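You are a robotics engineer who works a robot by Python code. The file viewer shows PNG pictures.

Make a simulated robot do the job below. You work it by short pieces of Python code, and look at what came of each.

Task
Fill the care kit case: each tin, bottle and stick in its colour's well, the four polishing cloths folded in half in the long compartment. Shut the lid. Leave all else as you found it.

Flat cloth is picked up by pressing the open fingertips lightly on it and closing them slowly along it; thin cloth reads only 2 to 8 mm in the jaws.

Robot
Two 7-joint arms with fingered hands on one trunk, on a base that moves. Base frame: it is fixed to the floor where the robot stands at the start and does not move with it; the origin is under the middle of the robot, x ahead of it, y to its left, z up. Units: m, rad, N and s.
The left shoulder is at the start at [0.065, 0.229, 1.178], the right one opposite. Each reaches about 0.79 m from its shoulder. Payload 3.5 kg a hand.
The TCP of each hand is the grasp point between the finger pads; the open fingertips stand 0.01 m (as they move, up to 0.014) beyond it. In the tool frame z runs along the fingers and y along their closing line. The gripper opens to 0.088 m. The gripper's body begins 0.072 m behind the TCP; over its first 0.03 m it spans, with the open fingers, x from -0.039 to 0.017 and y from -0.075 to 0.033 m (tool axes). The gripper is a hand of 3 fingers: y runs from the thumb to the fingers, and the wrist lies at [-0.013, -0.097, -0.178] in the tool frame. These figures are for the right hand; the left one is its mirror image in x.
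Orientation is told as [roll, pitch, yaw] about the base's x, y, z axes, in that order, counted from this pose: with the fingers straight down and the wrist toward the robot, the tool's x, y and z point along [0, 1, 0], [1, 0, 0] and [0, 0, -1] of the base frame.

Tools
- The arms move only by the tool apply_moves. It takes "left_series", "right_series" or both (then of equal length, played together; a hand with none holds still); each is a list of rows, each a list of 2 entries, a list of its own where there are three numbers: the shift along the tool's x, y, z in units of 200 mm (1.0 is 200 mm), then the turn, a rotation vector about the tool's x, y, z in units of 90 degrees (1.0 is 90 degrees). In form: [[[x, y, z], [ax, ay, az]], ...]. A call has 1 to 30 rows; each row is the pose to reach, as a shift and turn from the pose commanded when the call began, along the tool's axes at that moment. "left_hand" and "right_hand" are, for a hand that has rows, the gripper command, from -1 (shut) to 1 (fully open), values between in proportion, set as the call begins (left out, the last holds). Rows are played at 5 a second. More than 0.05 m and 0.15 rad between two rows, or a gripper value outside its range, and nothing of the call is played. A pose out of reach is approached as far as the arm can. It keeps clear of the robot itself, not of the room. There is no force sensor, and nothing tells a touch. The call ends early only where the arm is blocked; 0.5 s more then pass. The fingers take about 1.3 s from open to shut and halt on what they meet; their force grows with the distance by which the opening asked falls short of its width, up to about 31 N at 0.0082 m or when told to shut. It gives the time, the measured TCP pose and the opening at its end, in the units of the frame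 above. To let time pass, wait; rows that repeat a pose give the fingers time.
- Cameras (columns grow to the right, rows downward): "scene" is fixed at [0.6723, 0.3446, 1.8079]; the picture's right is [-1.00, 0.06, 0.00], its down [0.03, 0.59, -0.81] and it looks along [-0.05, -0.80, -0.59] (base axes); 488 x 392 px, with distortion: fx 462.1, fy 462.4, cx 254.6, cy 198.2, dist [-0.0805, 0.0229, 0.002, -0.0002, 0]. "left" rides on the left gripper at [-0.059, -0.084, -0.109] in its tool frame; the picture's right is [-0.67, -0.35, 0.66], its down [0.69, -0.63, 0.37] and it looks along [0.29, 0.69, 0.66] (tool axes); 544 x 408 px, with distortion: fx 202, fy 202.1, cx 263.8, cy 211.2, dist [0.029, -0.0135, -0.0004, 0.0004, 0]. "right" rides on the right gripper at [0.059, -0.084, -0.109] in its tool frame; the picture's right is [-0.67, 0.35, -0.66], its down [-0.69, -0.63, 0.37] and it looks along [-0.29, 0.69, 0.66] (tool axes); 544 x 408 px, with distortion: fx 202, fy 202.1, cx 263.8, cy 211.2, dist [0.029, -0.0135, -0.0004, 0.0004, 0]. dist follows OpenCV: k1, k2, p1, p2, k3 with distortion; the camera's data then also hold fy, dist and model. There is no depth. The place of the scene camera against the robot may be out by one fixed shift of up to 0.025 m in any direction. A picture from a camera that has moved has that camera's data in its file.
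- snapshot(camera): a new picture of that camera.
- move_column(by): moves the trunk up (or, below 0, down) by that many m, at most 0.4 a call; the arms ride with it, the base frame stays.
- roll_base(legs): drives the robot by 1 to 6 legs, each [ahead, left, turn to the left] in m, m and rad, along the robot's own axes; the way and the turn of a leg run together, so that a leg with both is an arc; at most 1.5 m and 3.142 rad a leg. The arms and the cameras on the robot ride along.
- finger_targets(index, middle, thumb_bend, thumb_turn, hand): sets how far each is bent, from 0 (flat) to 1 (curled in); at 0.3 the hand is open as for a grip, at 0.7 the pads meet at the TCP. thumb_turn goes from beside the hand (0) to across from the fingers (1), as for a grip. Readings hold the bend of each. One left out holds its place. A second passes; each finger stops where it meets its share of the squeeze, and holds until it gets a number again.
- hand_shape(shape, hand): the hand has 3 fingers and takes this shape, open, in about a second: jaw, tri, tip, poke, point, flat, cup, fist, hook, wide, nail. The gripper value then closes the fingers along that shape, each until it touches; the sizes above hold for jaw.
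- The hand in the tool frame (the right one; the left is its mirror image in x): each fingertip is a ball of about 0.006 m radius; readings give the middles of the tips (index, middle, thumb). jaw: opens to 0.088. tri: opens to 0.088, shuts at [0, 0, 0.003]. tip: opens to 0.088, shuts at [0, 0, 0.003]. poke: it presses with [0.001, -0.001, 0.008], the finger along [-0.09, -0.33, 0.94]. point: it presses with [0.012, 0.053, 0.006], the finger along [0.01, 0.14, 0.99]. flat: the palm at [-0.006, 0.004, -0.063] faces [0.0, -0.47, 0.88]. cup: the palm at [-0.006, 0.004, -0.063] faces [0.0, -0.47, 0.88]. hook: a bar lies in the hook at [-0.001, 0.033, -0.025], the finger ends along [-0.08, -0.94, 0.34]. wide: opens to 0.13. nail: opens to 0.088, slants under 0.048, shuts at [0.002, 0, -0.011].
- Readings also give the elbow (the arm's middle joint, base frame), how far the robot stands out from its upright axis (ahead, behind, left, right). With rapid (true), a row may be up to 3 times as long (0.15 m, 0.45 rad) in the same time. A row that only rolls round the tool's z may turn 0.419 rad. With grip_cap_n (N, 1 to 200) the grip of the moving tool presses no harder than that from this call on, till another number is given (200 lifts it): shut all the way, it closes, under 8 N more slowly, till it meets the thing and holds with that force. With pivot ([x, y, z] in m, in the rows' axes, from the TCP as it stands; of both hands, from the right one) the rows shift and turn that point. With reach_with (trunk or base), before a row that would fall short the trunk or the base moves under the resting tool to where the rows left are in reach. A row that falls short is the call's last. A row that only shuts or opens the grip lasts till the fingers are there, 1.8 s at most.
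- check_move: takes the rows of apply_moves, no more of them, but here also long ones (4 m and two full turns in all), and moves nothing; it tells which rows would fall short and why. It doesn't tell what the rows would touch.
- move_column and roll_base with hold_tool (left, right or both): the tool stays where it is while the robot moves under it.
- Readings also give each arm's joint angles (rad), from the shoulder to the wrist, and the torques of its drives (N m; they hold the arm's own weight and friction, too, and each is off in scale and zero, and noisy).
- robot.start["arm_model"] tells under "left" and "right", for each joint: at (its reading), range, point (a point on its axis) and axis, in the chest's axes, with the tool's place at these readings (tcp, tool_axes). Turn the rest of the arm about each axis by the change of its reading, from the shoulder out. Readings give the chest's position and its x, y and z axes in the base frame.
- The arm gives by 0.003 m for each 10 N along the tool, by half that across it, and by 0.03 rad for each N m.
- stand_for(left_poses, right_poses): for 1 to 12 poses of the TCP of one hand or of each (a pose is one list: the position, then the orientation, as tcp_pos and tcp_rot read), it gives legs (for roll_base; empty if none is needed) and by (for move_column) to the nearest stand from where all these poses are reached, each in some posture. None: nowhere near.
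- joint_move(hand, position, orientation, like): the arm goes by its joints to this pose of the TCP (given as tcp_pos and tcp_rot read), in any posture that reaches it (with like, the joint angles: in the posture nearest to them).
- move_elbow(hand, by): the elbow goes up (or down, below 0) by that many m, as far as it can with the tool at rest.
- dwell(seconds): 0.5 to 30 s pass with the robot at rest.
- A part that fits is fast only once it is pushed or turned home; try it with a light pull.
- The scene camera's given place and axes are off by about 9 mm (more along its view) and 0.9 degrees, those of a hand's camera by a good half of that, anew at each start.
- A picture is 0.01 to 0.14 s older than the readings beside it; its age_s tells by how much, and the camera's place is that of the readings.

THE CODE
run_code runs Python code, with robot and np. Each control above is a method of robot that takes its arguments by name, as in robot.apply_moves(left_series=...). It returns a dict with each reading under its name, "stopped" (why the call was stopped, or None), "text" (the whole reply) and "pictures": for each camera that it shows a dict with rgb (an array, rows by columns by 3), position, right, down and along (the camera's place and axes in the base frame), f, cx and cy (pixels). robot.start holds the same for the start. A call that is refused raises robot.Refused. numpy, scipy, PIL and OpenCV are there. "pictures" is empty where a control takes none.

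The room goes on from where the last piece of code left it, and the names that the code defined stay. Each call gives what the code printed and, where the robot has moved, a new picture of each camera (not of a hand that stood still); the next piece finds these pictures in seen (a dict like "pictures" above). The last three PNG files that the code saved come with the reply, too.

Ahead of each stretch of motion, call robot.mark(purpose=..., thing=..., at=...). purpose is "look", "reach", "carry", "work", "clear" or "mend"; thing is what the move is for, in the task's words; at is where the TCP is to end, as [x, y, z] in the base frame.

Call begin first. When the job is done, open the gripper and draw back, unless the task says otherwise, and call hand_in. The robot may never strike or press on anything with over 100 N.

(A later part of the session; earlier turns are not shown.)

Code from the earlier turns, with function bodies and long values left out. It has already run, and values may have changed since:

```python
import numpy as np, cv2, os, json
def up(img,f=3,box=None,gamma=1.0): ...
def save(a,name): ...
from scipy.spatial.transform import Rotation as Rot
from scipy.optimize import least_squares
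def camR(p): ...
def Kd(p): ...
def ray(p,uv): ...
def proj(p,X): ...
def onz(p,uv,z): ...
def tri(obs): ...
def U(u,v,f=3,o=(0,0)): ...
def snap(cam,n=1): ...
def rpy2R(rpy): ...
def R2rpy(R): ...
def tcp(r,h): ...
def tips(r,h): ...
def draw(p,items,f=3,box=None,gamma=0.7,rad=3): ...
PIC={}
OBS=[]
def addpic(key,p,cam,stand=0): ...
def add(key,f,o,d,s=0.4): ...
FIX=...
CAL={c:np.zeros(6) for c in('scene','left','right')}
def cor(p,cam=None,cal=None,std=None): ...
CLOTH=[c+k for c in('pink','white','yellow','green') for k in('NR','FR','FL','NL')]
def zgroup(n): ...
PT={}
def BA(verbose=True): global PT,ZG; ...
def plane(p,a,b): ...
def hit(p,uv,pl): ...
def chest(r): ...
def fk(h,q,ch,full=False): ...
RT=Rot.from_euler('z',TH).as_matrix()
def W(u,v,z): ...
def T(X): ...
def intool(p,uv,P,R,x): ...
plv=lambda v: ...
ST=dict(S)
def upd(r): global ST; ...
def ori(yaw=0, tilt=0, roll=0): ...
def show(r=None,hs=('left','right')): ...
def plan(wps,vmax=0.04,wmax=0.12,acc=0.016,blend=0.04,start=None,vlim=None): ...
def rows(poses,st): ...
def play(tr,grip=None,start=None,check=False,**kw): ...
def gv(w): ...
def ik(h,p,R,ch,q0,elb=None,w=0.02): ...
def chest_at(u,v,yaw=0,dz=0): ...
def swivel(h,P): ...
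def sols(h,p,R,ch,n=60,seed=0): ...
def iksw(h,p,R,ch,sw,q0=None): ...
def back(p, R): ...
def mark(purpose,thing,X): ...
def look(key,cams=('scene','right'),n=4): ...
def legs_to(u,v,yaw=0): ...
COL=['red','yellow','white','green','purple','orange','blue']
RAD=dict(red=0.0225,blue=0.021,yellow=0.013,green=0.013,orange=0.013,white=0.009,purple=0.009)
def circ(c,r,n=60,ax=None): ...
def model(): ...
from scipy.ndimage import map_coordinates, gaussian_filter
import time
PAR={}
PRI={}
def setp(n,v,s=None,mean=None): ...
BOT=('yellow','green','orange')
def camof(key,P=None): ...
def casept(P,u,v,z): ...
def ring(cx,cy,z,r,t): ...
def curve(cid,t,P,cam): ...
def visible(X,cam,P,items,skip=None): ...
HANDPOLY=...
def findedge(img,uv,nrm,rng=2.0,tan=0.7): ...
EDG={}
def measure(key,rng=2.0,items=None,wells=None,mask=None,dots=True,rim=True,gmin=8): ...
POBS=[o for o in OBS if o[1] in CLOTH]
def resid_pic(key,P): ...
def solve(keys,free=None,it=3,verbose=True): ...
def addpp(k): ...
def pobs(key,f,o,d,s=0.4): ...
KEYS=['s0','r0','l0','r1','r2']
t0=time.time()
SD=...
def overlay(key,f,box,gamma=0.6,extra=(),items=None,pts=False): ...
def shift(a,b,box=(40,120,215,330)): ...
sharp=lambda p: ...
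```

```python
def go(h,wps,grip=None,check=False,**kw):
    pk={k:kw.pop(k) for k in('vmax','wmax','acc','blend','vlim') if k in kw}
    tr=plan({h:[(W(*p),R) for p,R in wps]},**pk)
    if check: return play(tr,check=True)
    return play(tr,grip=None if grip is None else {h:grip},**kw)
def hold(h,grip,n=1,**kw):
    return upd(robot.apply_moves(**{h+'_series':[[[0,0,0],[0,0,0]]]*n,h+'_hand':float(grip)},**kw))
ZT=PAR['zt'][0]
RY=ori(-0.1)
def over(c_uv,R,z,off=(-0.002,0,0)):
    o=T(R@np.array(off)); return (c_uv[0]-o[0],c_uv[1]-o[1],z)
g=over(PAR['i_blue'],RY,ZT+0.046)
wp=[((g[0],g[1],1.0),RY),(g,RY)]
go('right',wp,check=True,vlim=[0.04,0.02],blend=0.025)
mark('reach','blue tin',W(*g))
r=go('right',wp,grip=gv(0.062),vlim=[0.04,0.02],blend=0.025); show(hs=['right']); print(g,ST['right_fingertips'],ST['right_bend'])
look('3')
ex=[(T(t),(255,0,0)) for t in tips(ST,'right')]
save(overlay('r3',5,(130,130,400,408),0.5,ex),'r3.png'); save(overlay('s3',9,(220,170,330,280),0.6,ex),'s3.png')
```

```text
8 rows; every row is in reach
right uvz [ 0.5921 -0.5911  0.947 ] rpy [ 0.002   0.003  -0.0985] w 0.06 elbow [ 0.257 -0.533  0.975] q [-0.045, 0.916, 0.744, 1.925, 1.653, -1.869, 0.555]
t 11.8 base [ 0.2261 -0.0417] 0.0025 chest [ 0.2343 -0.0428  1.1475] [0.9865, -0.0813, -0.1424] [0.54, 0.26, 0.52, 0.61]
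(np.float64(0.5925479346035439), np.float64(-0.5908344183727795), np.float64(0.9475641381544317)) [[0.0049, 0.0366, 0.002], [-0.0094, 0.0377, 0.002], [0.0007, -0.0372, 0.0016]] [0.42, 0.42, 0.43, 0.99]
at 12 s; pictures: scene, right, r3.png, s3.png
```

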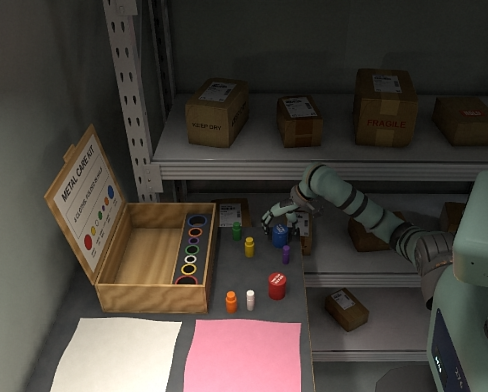

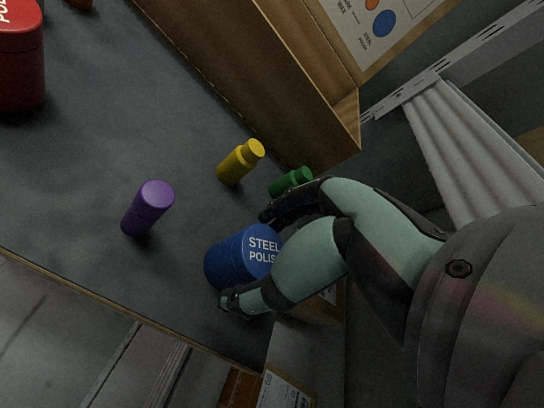

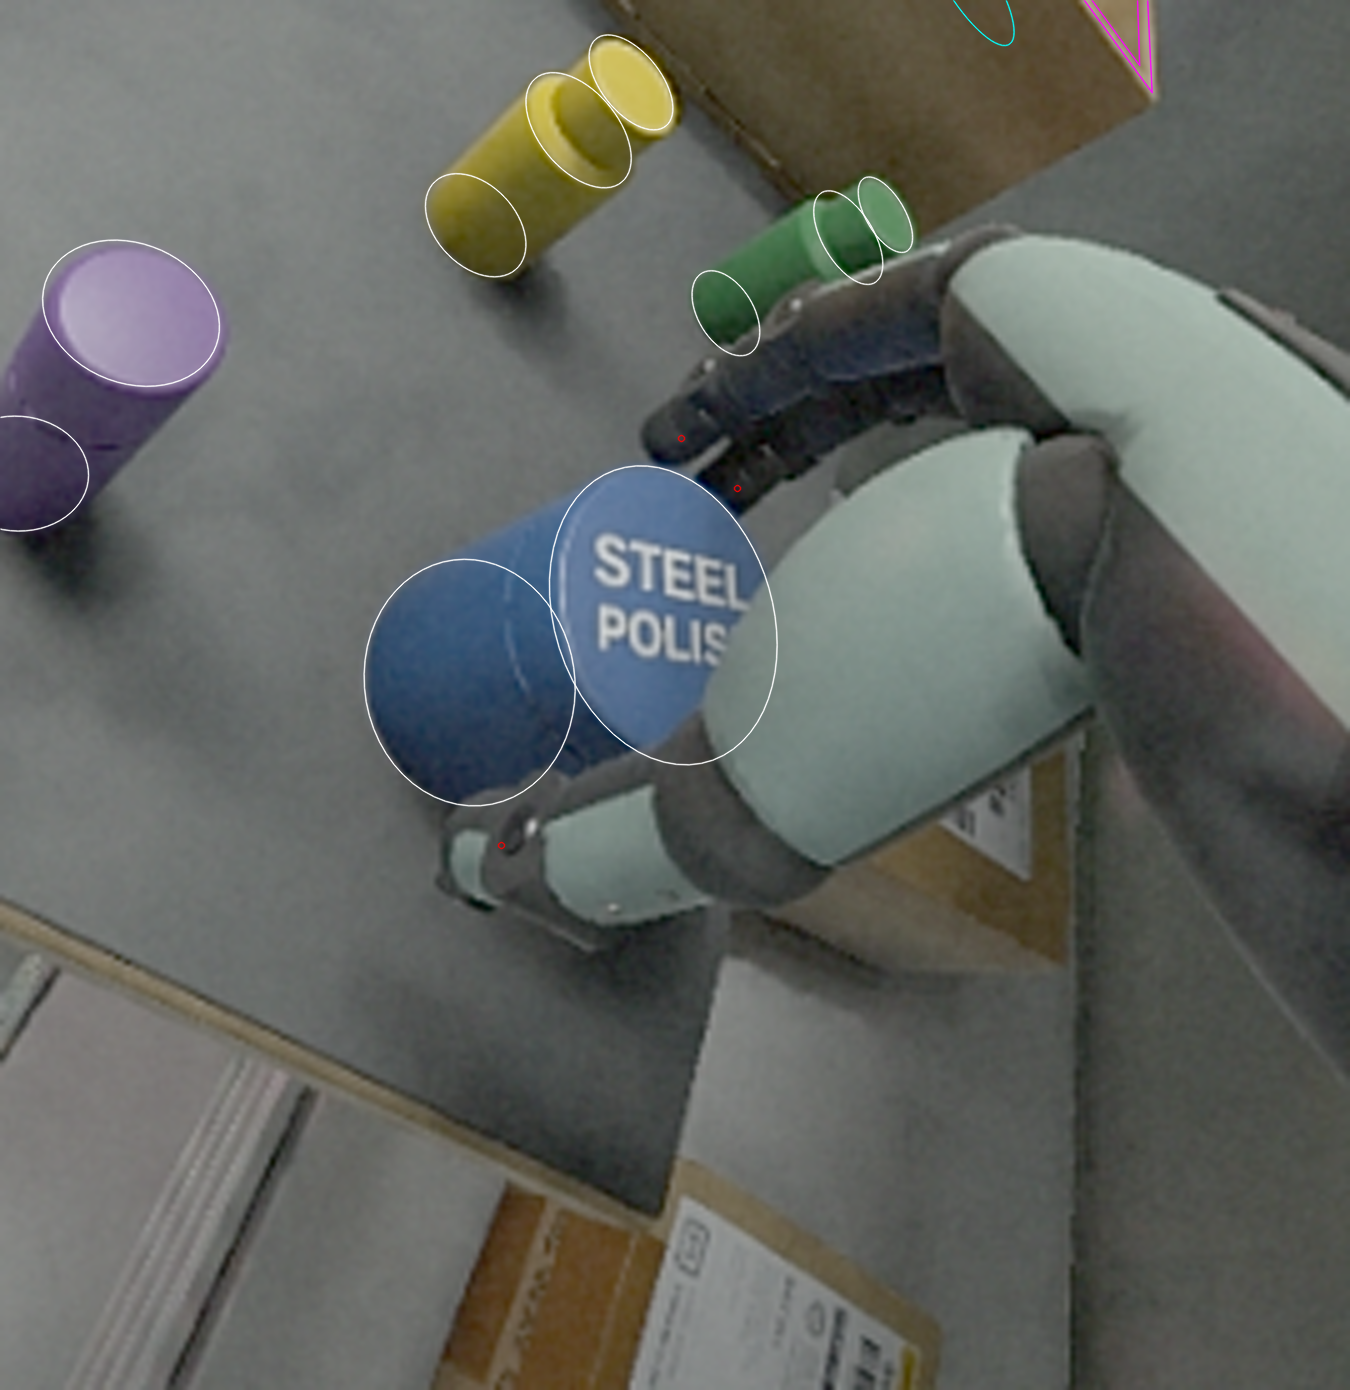

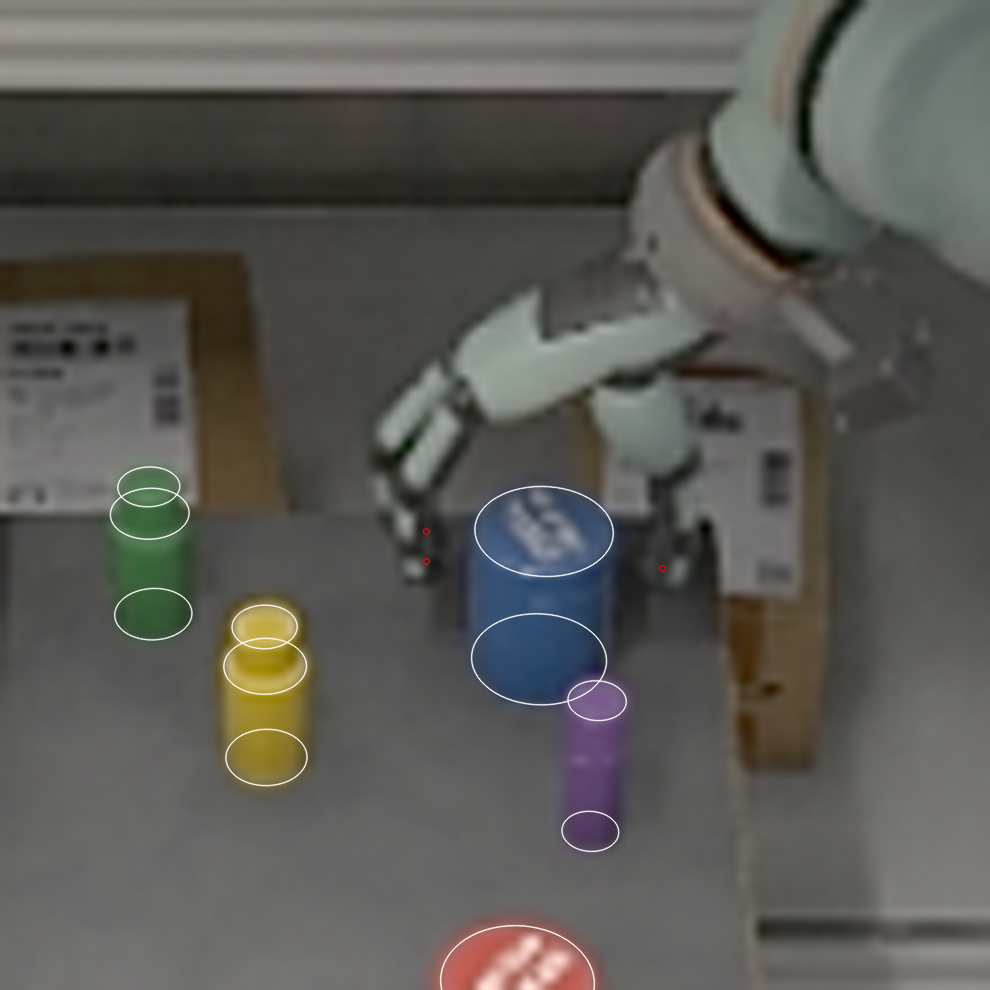

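```python
PIC['r3']['mask']=[[(215,288),(240,280),(262,274),(272,255),(295,230),(265,232),(255,215),(275,195),(320,175),(330,330),(215,325)]]
PIC['r3']['wells']=[]; addpp('r3'); KEYS.append('r3')
for c in BOT: PAR['hs_'+c][0]=0.0395
for rng in(2.0,1.2):
    for k in KEYS: measure(k,rng)
    SD=solve(KEYS,it=2)
for n in PAR:
    if n[:2] not in('p_','d_','dr','pp'): print(n,PAR[n],SD[n])
r=hold('right',-1,grip_cap_n=10); show(hs=['right']); print(ST['right_fingertips'],ST['right_bend'])
look('4')
ex=[(T(t),(255,0,0)) for t in tips(ST,'right')]
save(overlay('r4',8,(180,180,330,330),0.5,ex),'r4.png'); save(overlay('s4',12,(240,190,320,270),0.6,ex),'s4.png')
```

```text
{'s0': (786, 0.26), 'r0': (555, 0.27), 'l0': (461, 0.45), 'r1': (347, 0.2), 'r2': (582, 0.25), 'r3': (206, 0.41)}
{'s0': (780, 0.26), 'r0': (553, 0.26), 'l0': (456, 0.46), 'r1': (353, 0.2), 'r2': (580, 0.23), 'r3': (197, 0.35)}
cal_scene [-0.0042  0.0054  0.0052 -0.008   0.0042  0.0067] [0.0022 0.0015 0.0021 0.0012 0.002  0.0016]
cal_left [ 0.0007 -0.0009  0.0023 -0.0044 -0.      0.0038] [0.0009 0.0009 0.0013 0.0023 0.002  0.0019]
cal_right [ 0.0032 -0.0021 -0.0031  0.0002 -0.0013 -0.0036] [0.0007 0.0008 0.001  0.0015 0.0013 0.0015]
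std0 [-0.0008 -0.0011  0.0007] [0.0007 0.0008 0.0011]
zt [0.9012] [0.0011]
zw [0.9662] [0.0011]
w_red [ 0.8276 -0.3736] [0.001  0.0008]
Ri_red [0.0229] [0.0002]
Ro_red [0.0276] [0.0002]
i_red [ 0.6052 -0.4018] [0.0008 0.0008]
r_red [0.0211] [0.0001]
h_red [0.0542] [0.0002]
w_yellow [ 0.8278 -0.4222] [0.001  0.0008]
Ri_yellow [0.0137] [0.0002]
Ro_yellow [0.0188] [0.0002]
i_yellow [ 0.6787 -0.5472] [0.0009 0.0008]
r_yellow [0.0128] [0.0001]
h_yellow [0.0542] [0.0002]
rc_yellow [0.0099] [0.0001]
hs_yellow [0.0384] [0.0003]
w_white [ 0.8279 -0.4577] [0.001  0.0008]
Ri_white [0.0096] [0.0002]
Ro_white [0.0148] [0.0002]
i_white [ 0.6716 -0.3554] [0.0008 0.0007]
r_white [0.0087] [0.0001]
h_white [0.0541] [0.0002]
w_green [ 0.8279 -0.4932] [0.001  0.0008]
Ri_green [0.0137] [0.0002]
Ro_green [0.0185] [0.0002]
i_green [ 0.7165 -0.6131] [0.001  0.0009]
r_green [0.0123] [0.0002]
h_green [0.0543] [0.0003]
rc_green [0.0099] [0.0002]
hs_green [0.0382] [0.0004]
w_purple [ 0.828  -0.5287] [0.001  0.0009]
Ri_purple [0.0096] [0.0002]
Ro_purple [0.0147] [0.0002]
i_purple [ 0.5788 -0.5155] [0.0009 0.0008]
r_purple [0.0086] [0.]
h_purple [0.0541] [0.0003]
w_orange [ 0.828  -0.5639] [0.0011 0.0009]
Ri_orange [0.0133] [0.0002]
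Ro_orange [0.0189] [0.0002]
i_orange [ 0.7181 -0.3499] [0.0009 0.0007]
r_orange [0.0126] [0.0001]
h_orange [0.0545] [0.0002]
rc_orange [0.0097] [0.0001]
hs_orange [0.0385] [0.0004]
w_blue [ 0.8282 -0.6126] [0.0011 0.001 ]
Ri_blue [0.0222] [0.0003]
Ro_blue [0.028] [0.0003]
i_blue [ 0.5925 -0.5932] [0.0009 0.0009]
r_blue [0.0216] [0.0001]
h_blue [0.0542] [0.0003]
case [ 0.776   1.0331 -0.3331 -0.6489  0.9994  0.0036  0.0057] [0.001  0.01   0.0008 0.01   0.0011 0.0024 0.0002]
right uvz [ 0.5924 -0.5908  0.9472] rpy [ 0.      0.003  -0.0985] w 0.0365 elbow [ 0.257 -0.533  0.975] q [-0.045, 0.916, 0.744, 1.927, 1.653, -1.869, 0.557]
t 13.5 base [ 0.2261 -0.0417] 0.0025 chest [ 0.2344 -0.0426  1.1475] [0.9864, -0.0813, -0.1426] [0.54, 0.26, 0.52, 0.61]
[[0.0059, 0.0241, 0.0035], [-0.0092, 0.0247, 0.0027], [0.0011, -0.0245, 0.0012]] [0.54, 0.53, 0.53, 1.0]
at 14 s; pictures: scene, right, r4.png, s4.png
```

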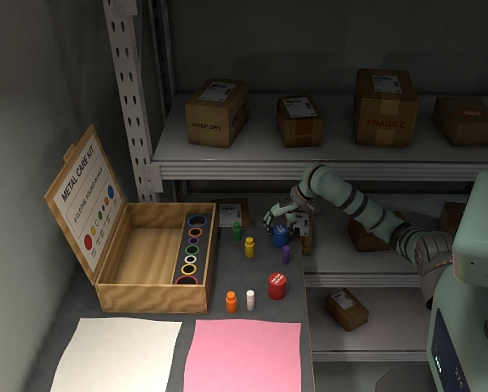

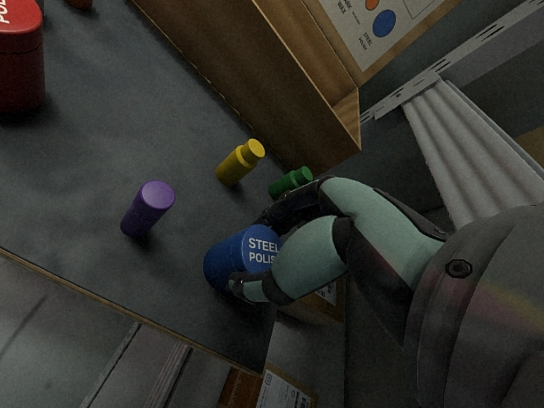

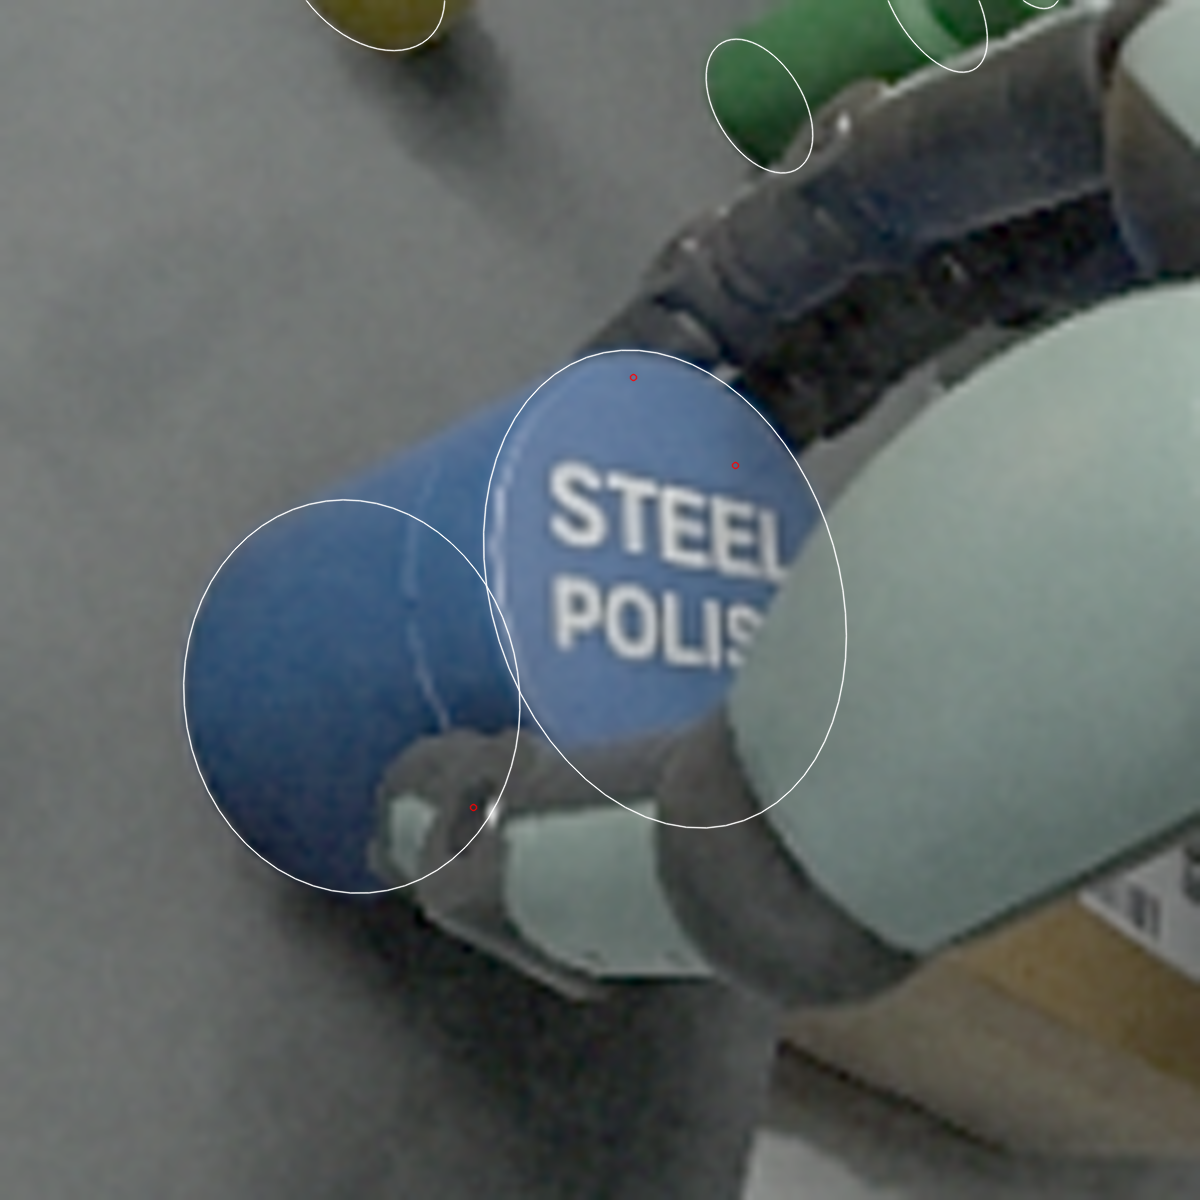

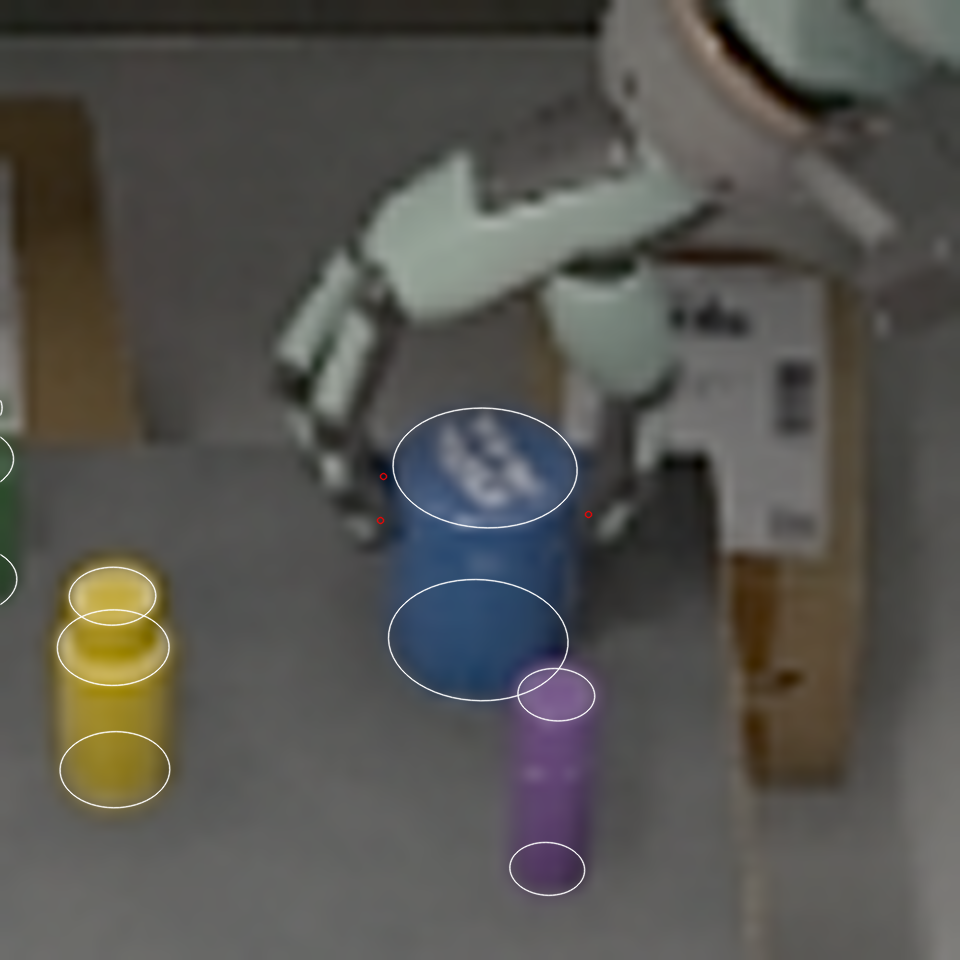

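```python
def tcpT(st=None,h='right'):
    p,R=tcp(st or ST,h); return T(p),RT.T@R
def thumbmask(key,h='right',grow=0.0):
    p=PIC[key]; cam=camof(key); st=p['st']; P,R=tcpT(st,h); t=np.array(st[h+'_fingertips'][2])
    mk=np.zeros(p['rgb'].shape[:2],np.uint8)
    ch=[(t+[0,-0.001,0],0.0085),(t+[0,-0.004-0.12*(0.03+t[1]),-0.016],0.0105),(np.array([0,0.45*t[1]-0.02,-0.038]),0.0115),(np.array([0,-0.030,-0.058]),0.0165),(np.array([0,-0.032,-0.08]),0.018)]
    for (a,ra),(b,rb) in zip(ch[:-1],ch[1:]):
        for s in np.linspace(0,1,8):
            X=P+R@(a+(b-a)*s); d=(X-cam['position']); n=np.linalg.norm(d); d/=n
            e1=np.cross(d,[0,0,1.]); e1/=np.linalg.norm(e1); e2=np.cross(d,e1)
            cv2.fillPoly(mk,[np.round(proj(cam,circ(X,ra+(rb-ra)*s+grow,20,(e1,e2)))).astype(np.int32)],1)
    return mk
def hcurve(k,t,x,c,cam):
    R=Rot.from_rotvec([x[3],x[4],0]).as_matrix(); r=PAR['r_'+c][0]; h=PAR['h_'+c][0]
    d=(cam['position']-x[:3])@R; a=np.arctan2(d[1],d[0])
    if k=='bot': L=ring(0,0,0,r,a+t)
    elif k=='top': L=ring(0,0,h,PAR['rc_'+c][0] if c in BOT else r,a+t)
    elif k=='sh': L=ring(0,0,PAR['hs_'+c][0],r,a+t)
    else:
        b=a+np.arccos(r/np.hypot(d[0],d[1]))*(1 if k=='sa' else -1); L=np.stack([r*np.cos(b)+0*t,r*np.sin(b)+0*t,t],1)
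    return x[:3]+L@R.T
HE={}
def fit_held(keys,c,x0,sig=(.002,.002,.001,.03,.03),rngs=(2.5,1.5,1.2),occl=()):
    x=np.array(x0,float); hh=PAR['hs_'+c][0] if c in BOT else PAR['h_'+c][0]
    for rng in rngs:
        ob=[]
        for key in keys:
            cam=camof(key); p=PIC[key]; sce=p['cam']=='scene'; mk=np.zeros(p['rgb'].shape[:2],np.uint8) if sce else thumbmask(key)
            L=[('bot',np.linspace(-1.3,1.3,15)),('top',np.linspace(0,2*np.pi,28,endpoint=False))]+[(k,np.linspace(0.004,(0.028 if sce else hh-0.003),10)) for k in('sa','sb')]
            if c in BOT: L.append(('sh',np.linspace(-1.3,1.3,9)))
            for k,t in L:
                X=hcurve(k,t,x,c,cam); uv=proj(cam,X); tg=proj(cam,hcurve(k,t+1e-4,x,c,cam))-uv; tg/=np.linalg.norm(tg,axis=1,keepdims=True); n=np.c_[-tg[:,1],tg[:,0]]
                ok=(mk[uv[:,1].round().astype(int),uv[:,0].round().astype(int)]==0)&visible(X,cam,PAR,occl)
                if not ok.any(): continue
                m,g=findedge(p['rgb'],uv[ok],n[ok],min(rng,1.2) if sce else rng); kk=g>5
                if kk.any(): ob.append((key,cam,k,t[ok][kk],m[kk],n[ok][kk],0.4 if sce else 0.5))
        def f(x): return np.concatenate([((proj(cam,hcurve(k,t,x,c,cam))-m)*n).sum(1)/s for key,cam,k,t,m,n,s in ob]+[(x-x0)/sig])
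        s=least_squares(f,x,loss='cauchy',f_scale=1.5,x_scale=[.001]*3+[.02]*2); x=s.x
    HE['last']=ob
    return x,np.sqrt(np.diag(np.linalg.inv(s.jac.T@s.jac))),np.median(np.abs(s.fun))
def held_lines(x,c,key,col=(255,255,0)):
    cam=camof(key); full=np.linspace(0,2*np.pi,61); hh=PAR['hs_'+c][0] if c in BOT else PAR['h_'+c][0]
    return [(hcurve('bot',np.linspace(-1.5,1.5,30),x,c,cam),col),(hcurve('top',full,x,c,cam),col)]+[(hcurve(k,np.array([0,hh]),x,c,cam),col) for k in('sa','sb')]
def to_tool(x,st=None):
    P,R=tcpT(st); return (x[:3]-P)@R,Rot.from_rotvec([x[3],x[4],0]).as_matrix()[:,2]@R
def from_tool(G,st=None):
    P,R=tcpT(st); a=R@G[1]; rv=np.cross([0,0,1.],a); return np.r_[P+R@G[0],rv[:2]]
ZT=PAR['zt'][0]; ZW=PAR['zw'][0]
addpp('r4'); PAR['pp_r4']=PAR['pp_r3'].copy()
x,sd,m=fit_held(['r4','s4'],'blue',np.r_[PAR['i_blue'],ZT,0,0],occl=['purple']); print(x,sd,m); G=to_tool(x); print(G)
def place_pose(c,G,R,dz):
    o=T(R@G[0]); return tuple(np.r_[PAR['w_'+c],ZW+dz]-o)
p0=tcpT()[0]; hv=place_pose('blue',G,RY,0.007)
wp=[((p0[0],p0[1],1.0),RY),((0.70,p0[1]-0.008,1.075),RY),((hv[0],hv[1],1.075),RY),(hv,RY)]
kw=dict(vlim=[0.03,0.04,0.04,0.015],blend=[0.03,0.04,0.015,0])
go('right',wp,check=True,**kw)
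mark('carry','blue tin',W(*place_pose('blue',G,RY,-0.022)))
r=go('right',wp,**kw); show(hs=['right']); print(hv,ST['right_fingertips'])
look('5'); x0=from_tool(G); print(x0)
save(overlay('r5',7,(160,150,340,340),0.5,held_lines(x0,'blue','r5'),items=[]),'r5.png'); save(overlay('s5',12,(160,160,250,260),0.6,held_lines(x0,'blue','s5'),items=[]),'s5.png')
```

```text
[ 0.5921 -0.5927  0.9015  0.0092  0.0071] [0.0002 0.0002 0.0003 0.0045 0.0055] 0.5162927559297796
(array([-0.0019,  0.    ,  0.0457]), array([-0.0085,  0.005 , -1.    ]))
13 rows; every row is in reach
right uvz [ 0.8284 -0.6116  1.0192] rpy [ 0.002  -0.003  -0.1005] w 0.036 elbow [ 0.478 -0.511  1.099] q [0.998, 1.087, -0.01, 0.913, 1.436, -1.63, 0.288]
t 16.5 base [ 0.2261 -0.0417] 0.0025 chest [ 0.2359 -0.0428  1.1476] [0.9863, -0.0811, -0.1437] [0.66, 0.26, 0.52, 0.62]
(np.float64(0.8283370533674803), np.float64(-0.6106987669621916), np.float64(1.0188929612445652)) [[0.0045, 0.0231, 0.0023], [-0.0092, 0.0247, 0.0027], [0.0012, -0.0261, 0.0025]]
[ 0.8284 -0.6134  0.9735  0.0106  0.0009]
at 17 s; pictures: scene, right, r5.png, s5.png
```

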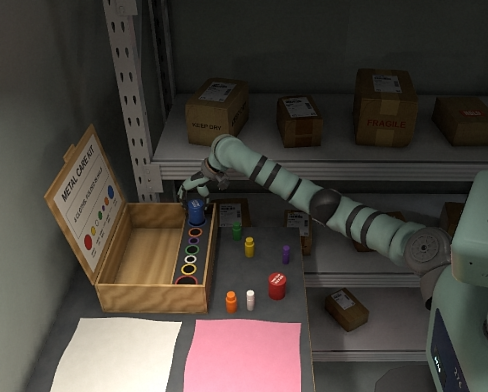

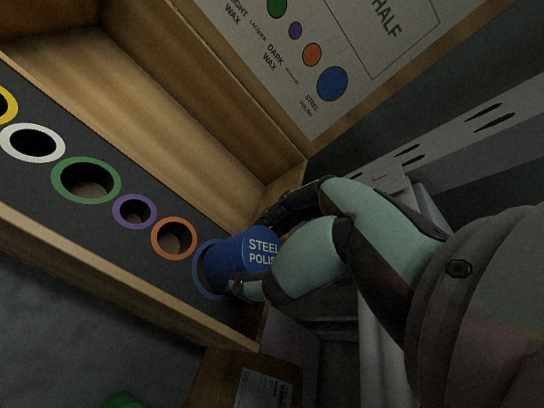

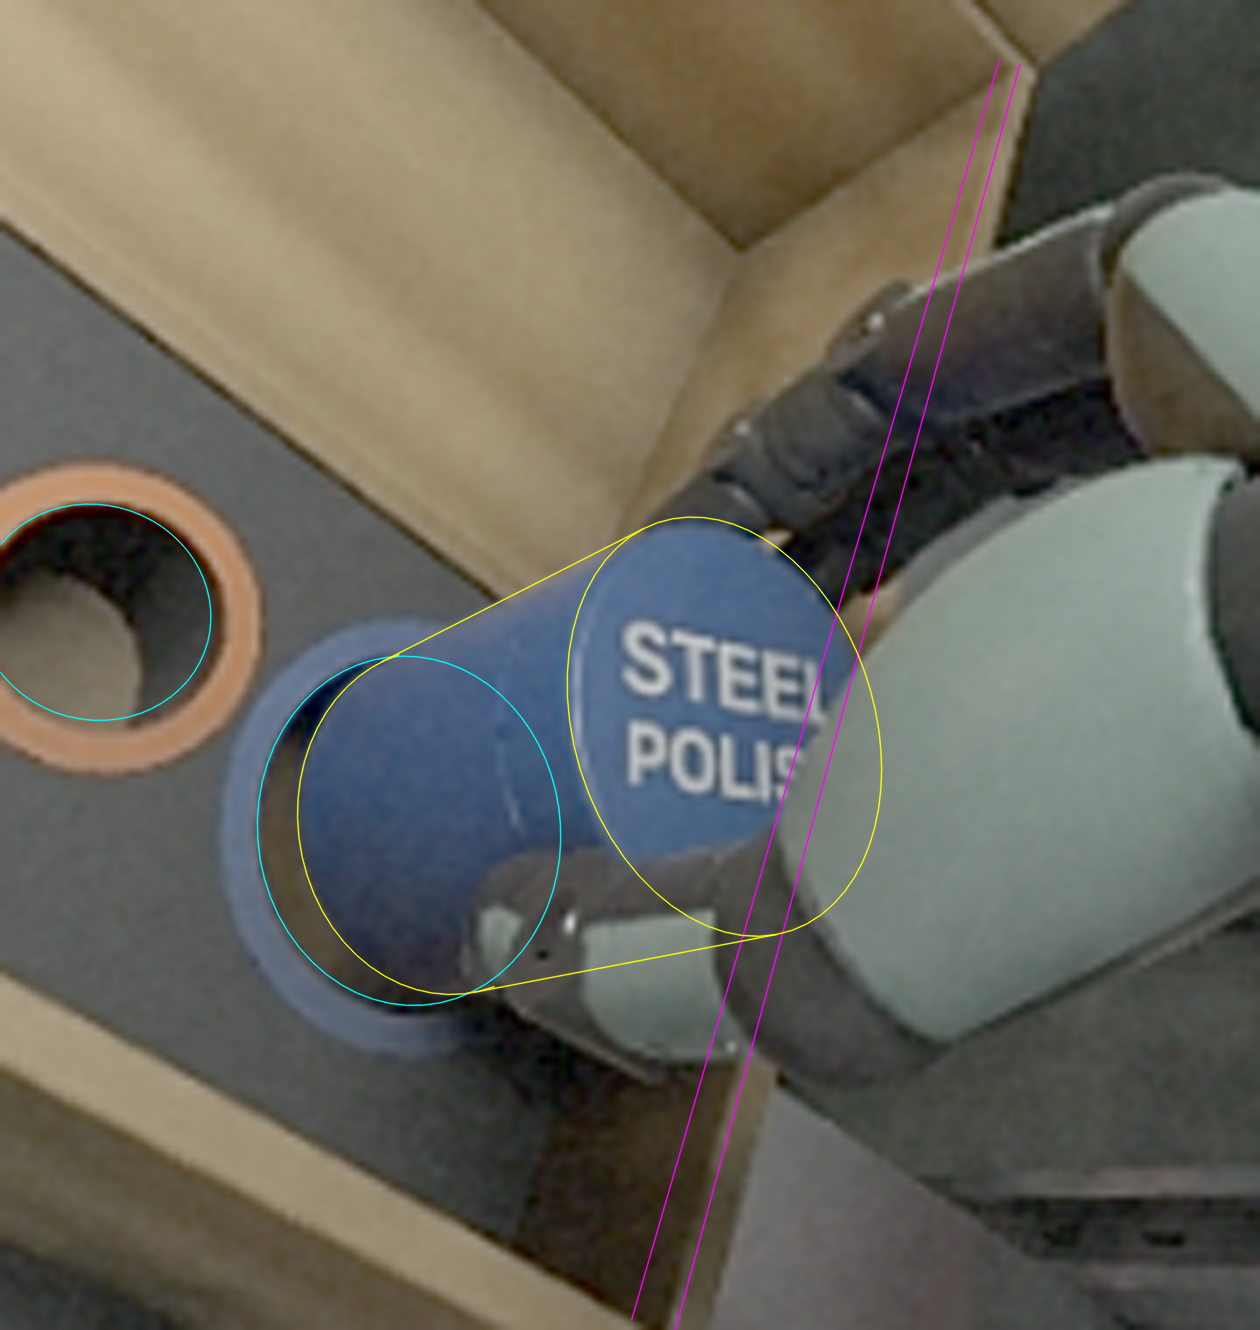

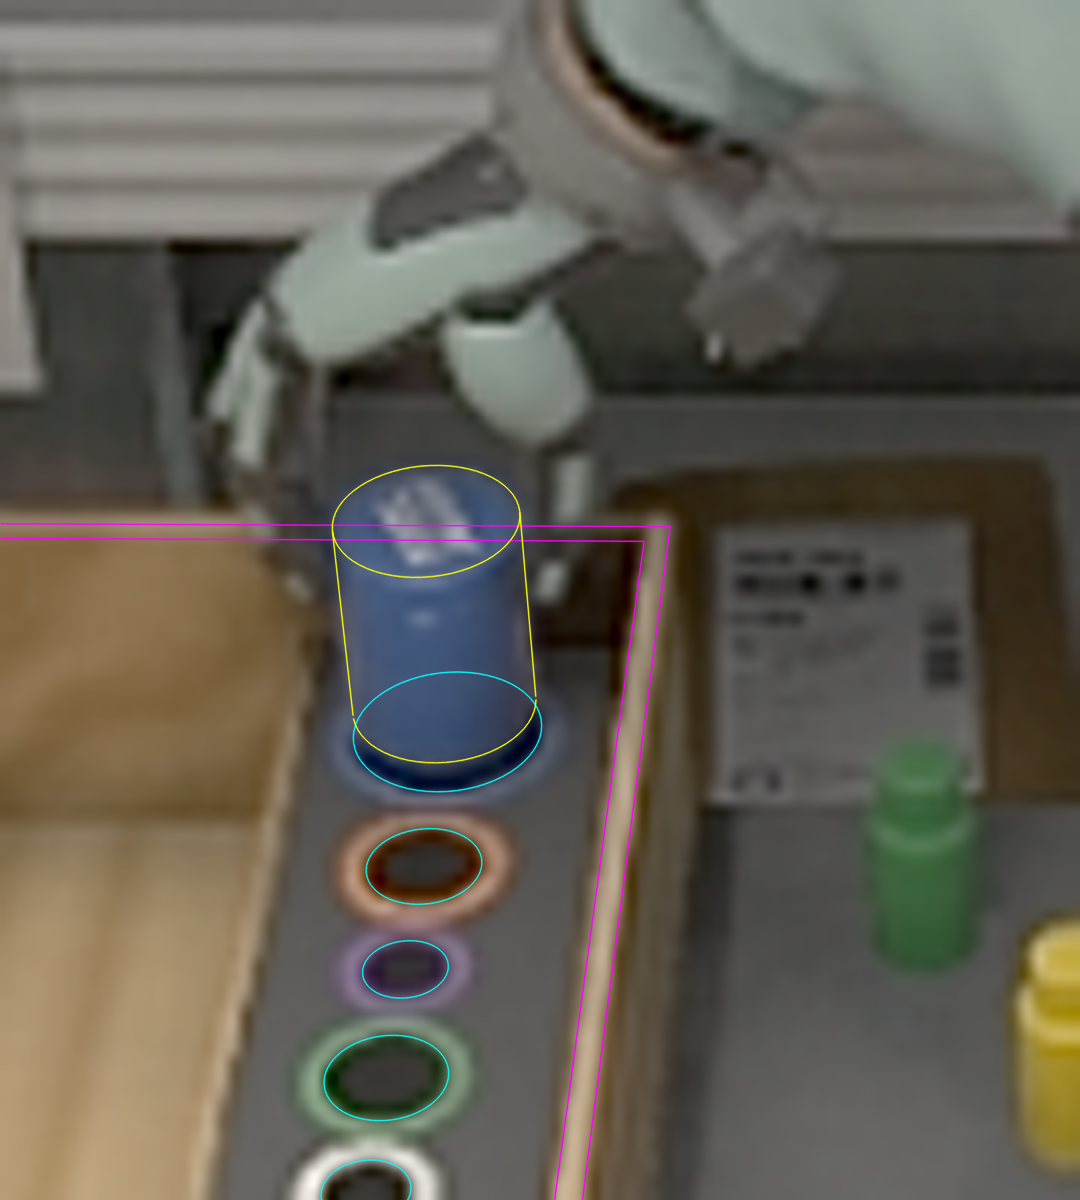

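```python
def hull_mask(x,c,key,grow=2):
    cam=camof(key); full=np.linspace(0,2*np.pi,40)
    uv=np.concatenate([proj(cam,hcurve(k,full,x,c,cam)) for k in(('bot','top','sh') if c in BOT else ('bot','top'))])
    m=uv.mean(0); d=uv-m; uv=uv+d/np.linalg.norm(d,axis=1,keepdims=True)*grow
    return cv2.convexHull(np.round(uv).astype(np.int32))[:,0].tolist()
def thumbpoly(key):
    cs,_=cv2.findContours(thumbmask(key,grow=0.002),cv2.RETR_EXTERNAL,cv2.CHAIN_APPROX_SIMPLE); return [c[:,0].tolist() for c in cs]
PIC['r5']['mask']=[hull_mask(x0,'blue','r5')]+thumbpoly('r5'); PIC['r5']['items']=[]; addpp('r5'); KEYS.append('r5')
for rng in(2.5,1.2):
    measure('r5',rng); SD=solve(KEYS,it=2)
for n in PAR:
    if n[:2] in('w_','Ri','Ro','ca','zt','zw') or n=='pp_r5': print(n,PAR[n],SD[n])
ZT=PAR['zt'][0]; ZW=PAR['zw'][0]
x,sd,m=fit_held(['r5','s5'],'blue',x0); print(x,sd,m,'offset',x[:2]-PAR['w_blue'],x[2]-ZW)
save(overlay('r5',5,(0,60,340,360),0.5,held_lines(x,'blue','r5'),items=[]),'r5.png')
```

```text
{'s0': (780, 0.28), 'r0': (553, 0.27), 'l0': (456, 0.47), 'r1': (353, 0.21), 'r2': (580, 0.2), 'r3': (197, 0.33), 'r5': (306, 0.35)}
{'s0': (780, 0.31), 'r0': (553, 0.27), 'l0': (456, 0.47), 'r1': (353, 0.22), 'r2': (580, 0.21), 'r3': (197, 0.32), 'r5': (313, 0.22)}
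cal_scene [-0.0049  0.0054  0.0044 -0.0078  0.0049  0.0075] [0.002  0.0014 0.0018 0.0011 0.0017 0.0013]
cal_left [ 0.0006 -0.0007  0.0025 -0.0036  0.0002  0.0042] [0.0009 0.0009 0.0013 0.0021 0.002  0.0018]
cal_right [ 0.0031 -0.0021 -0.0033 -0.0003 -0.0005 -0.003 ] [0.0007 0.0007 0.001  0.0014 0.0012 0.0013]
zt [0.9011] [0.001]
zw [0.9661] [0.001]
w_red [ 0.8278 -0.374 ] [0.0009 0.0007]
Ri_red [0.0229] [0.0002]
Ro_red [0.0277] [0.0002]
w_yellow [ 0.828  -0.4226] [0.0009 0.0007]
Ri_yellow [0.0137] [0.0001]
Ro_yellow [0.0188] [0.0001]
w_white [ 0.828  -0.4582] [0.0009 0.0007]
Ri_white [0.0102] [0.0001]
Ro_white [0.0147] [0.0001]
w_green [ 0.828  -0.4937] [0.0009 0.0008]
Ri_green [0.0142] [0.0001]
Ro_green [0.0186] [0.0001]
w_purple [ 0.8281 -0.5292] [0.0009 0.0008]
Ri_purple [0.0101] [0.0001]
Ro_purple [0.0147] [0.0001]
w_orange [ 0.8281 -0.5646] [0.0009 0.0008]
Ri_orange [0.0141] [0.0001]
Ro_orange [0.0187] [0.0001]
w_blue [ 0.8281 -0.613 ] [0.001  0.0009]
Ri_blue [0.023] [0.0002]
Ro_blue [0.0276] [0.0002]
case [ 0.7761  1.033  -0.3336 -0.649   0.9994  0.0021  0.0056] [0.0009 0.01   0.0008 0.01   0.001  0.0019 0.0001]
pp_r5 [-0.0004 -0.0001 -0.0001  0.0007  0.0004 -0.0002] [0.0004 0.0004 0.0004 0.001  0.001  0.0008]
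[ 0.8292 -0.6133  0.9717  0.027  -0.0088] [0.0002 0.0002 0.0004 0.0049 0.0057] 0.5174489682784521 offset [ 0.0011 -0.0003] 0.005657635663638527
at 17 s; pictures: r5.png
```

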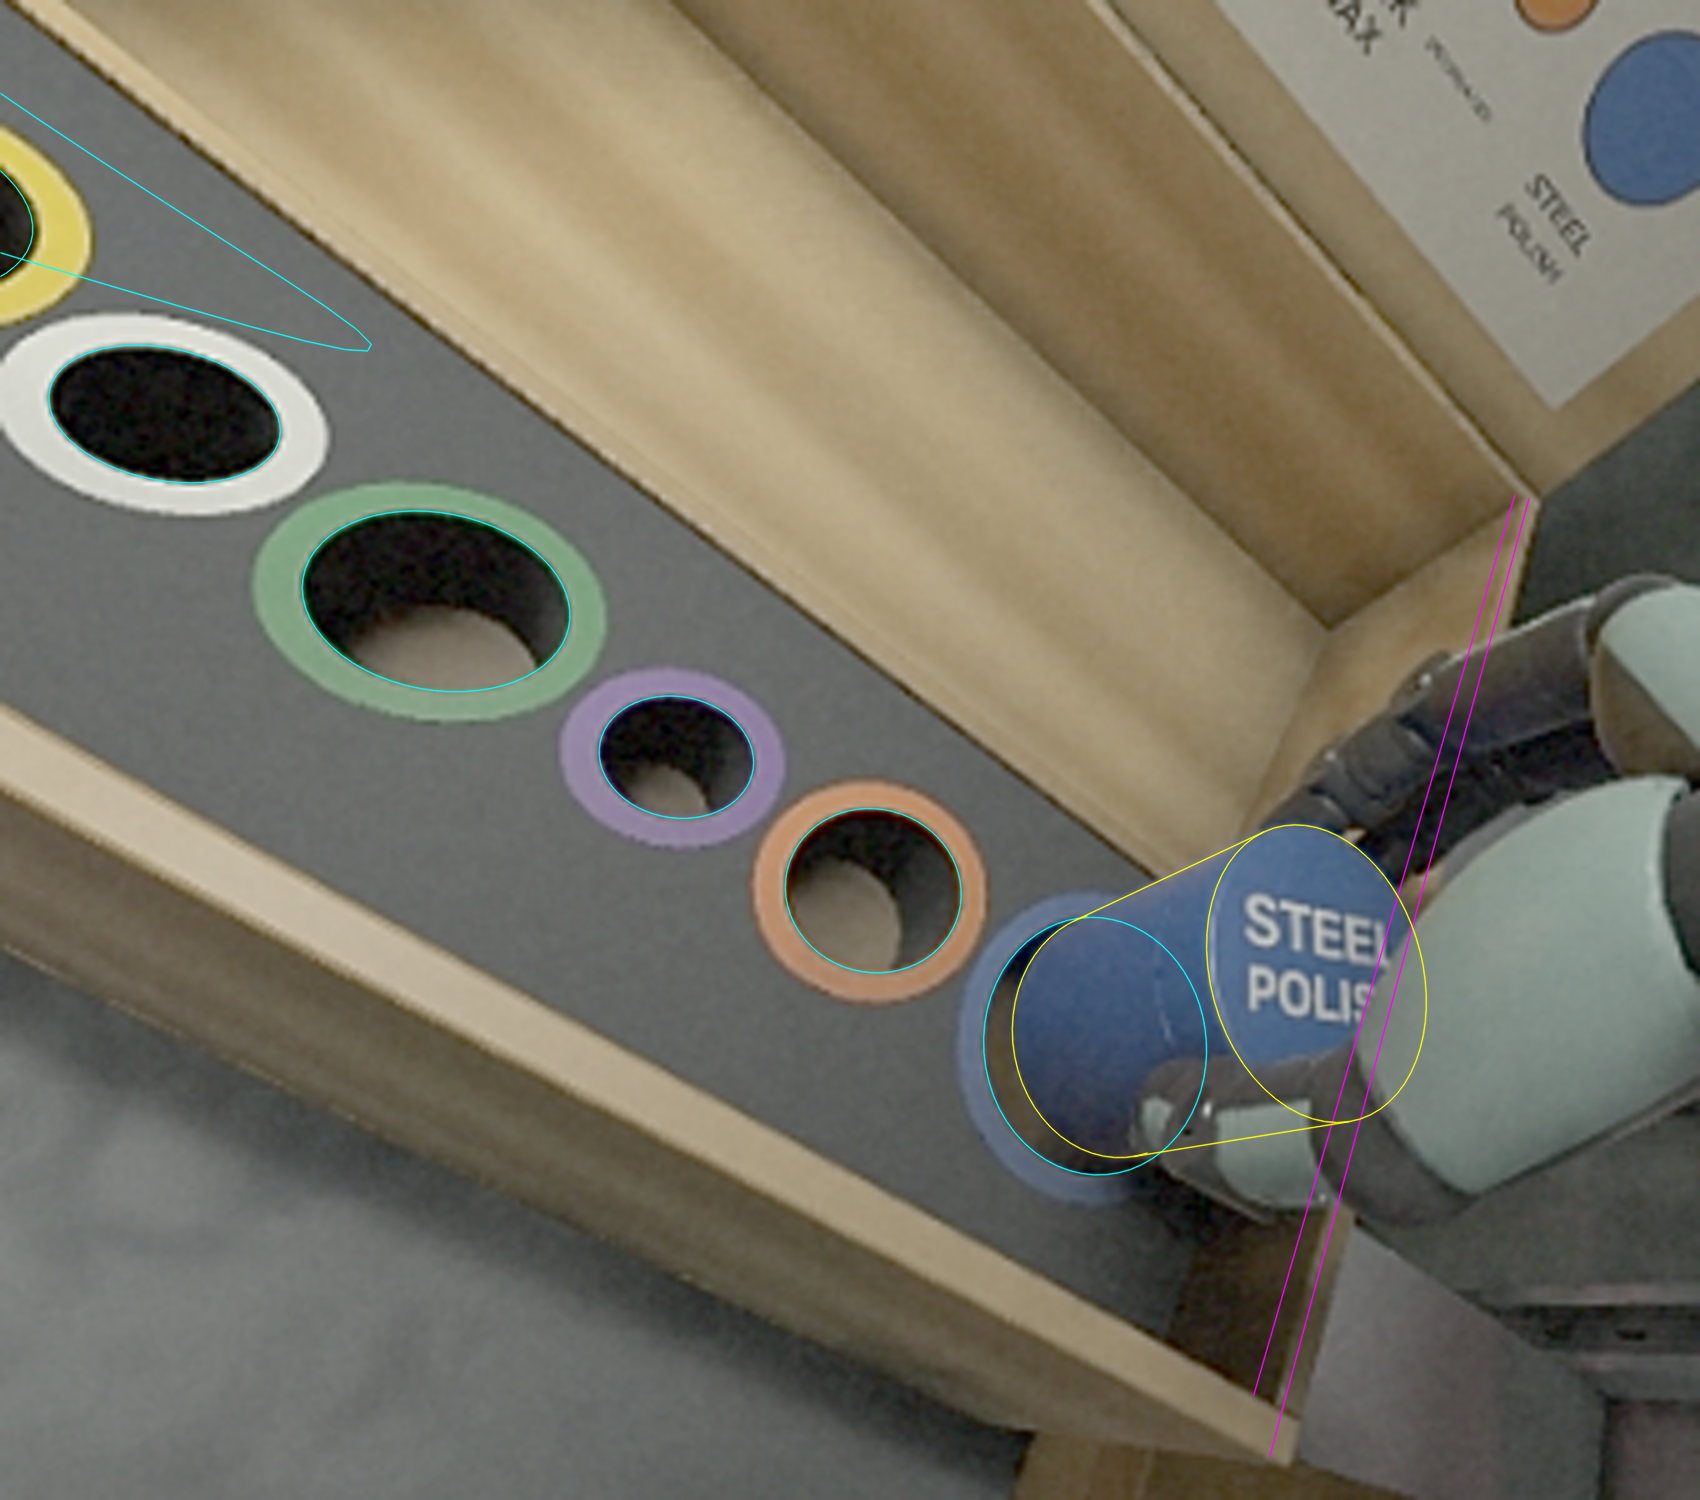

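```python
PAR['case'][3]=-0.6535; PRI['case'][0][3]=-0.6535
cam=camof('r5')
for c,uv in[('green',(450,606)),('green',(520,636)),('orange',(880,882)),('orange',(900,940)),('purple',(680,769))]:
    zs=np.linspace(0.92,0.96,161); d=[abs(np.linalg.norm(onz(cam,U(*uv,5,(0,60)),z)[:2]-PAR['w_'+c])-PAR['Ri_'+c][0]) for z in zs]; print(c,ZW-zs[np.argmin(d)])
def insert(c,x,depth,level=True):
    P,R=tcpT()
    Rc=Rot.from_rotvec([-x[3]*0.7,-x[4]*0.7,0]).as_matrix() if level else np.eye(3)
    o=Rc@(P-x[:3]); R2=RT@Rc@R; w=PAR['w_'+c]
    a=np.r_[w,min(x[2]-0.001,ZW+0.003)]+o; b=np.r_[w,ZW-depth]+o
    return go('right',[(a,R2),(b,R2)],vlim=[0.004,0.007],acc=0.004,blend=0.001),b
r,b=insert('blue',x,0.019); show(hs=['right']); print(b,ST['right_fingertips'],ST['right_joint torques'])
look('6'); 
G=to_tool(x,PIC['r5']['st']); x0=from_tool(G); print(x0,x0[2]-ZW)
save(overlay('r6',7,(160,150,340,340),0.5,held_lines(x0,'blue','r6'),items=[]),'r6.png'); save(overlay('s6',12,(160,160,250,260),0.6,held_lines(x0,'blue','s6'),items=[]),'s6.png')
```

```text
green 0.02783090975004643
green 0.025830909750046427
orange 0.027330909750046484
orange 0.027580909750046456
purple 0.026330909750046483
right uvz [ 0.8278 -0.6099  0.9948] rpy [-0.019   0.004  -0.1005] w 0.036 elbow [ 0.473 -0.511  1.085] q [0.941, 1.072, -0.016, 0.946, 1.407, -1.581, 0.281]
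t 18.1 base [ 0.2261 -0.0417] 0.0025 chest [ 0.2358 -0.0428  1.1476] [0.9863, -0.0812, -0.1437] [0.66, 0.26, 0.52, 0.62]
[ 0.8277 -0.6104  0.9945] [[0.0045, 0.0231, 0.0023], [-0.0092, 0.0247, 0.0027], [0.0012, -0.0261, 0.0025]] [12.19, 10.49, 3.49, 3.04, -0.01, 0.58, 0.14]
[ 0.8281 -0.6126  0.9474  0.0068  0.0002] -0.018702893055117853
at 18 s; pictures: scene, right, r6.png, s6.png
```

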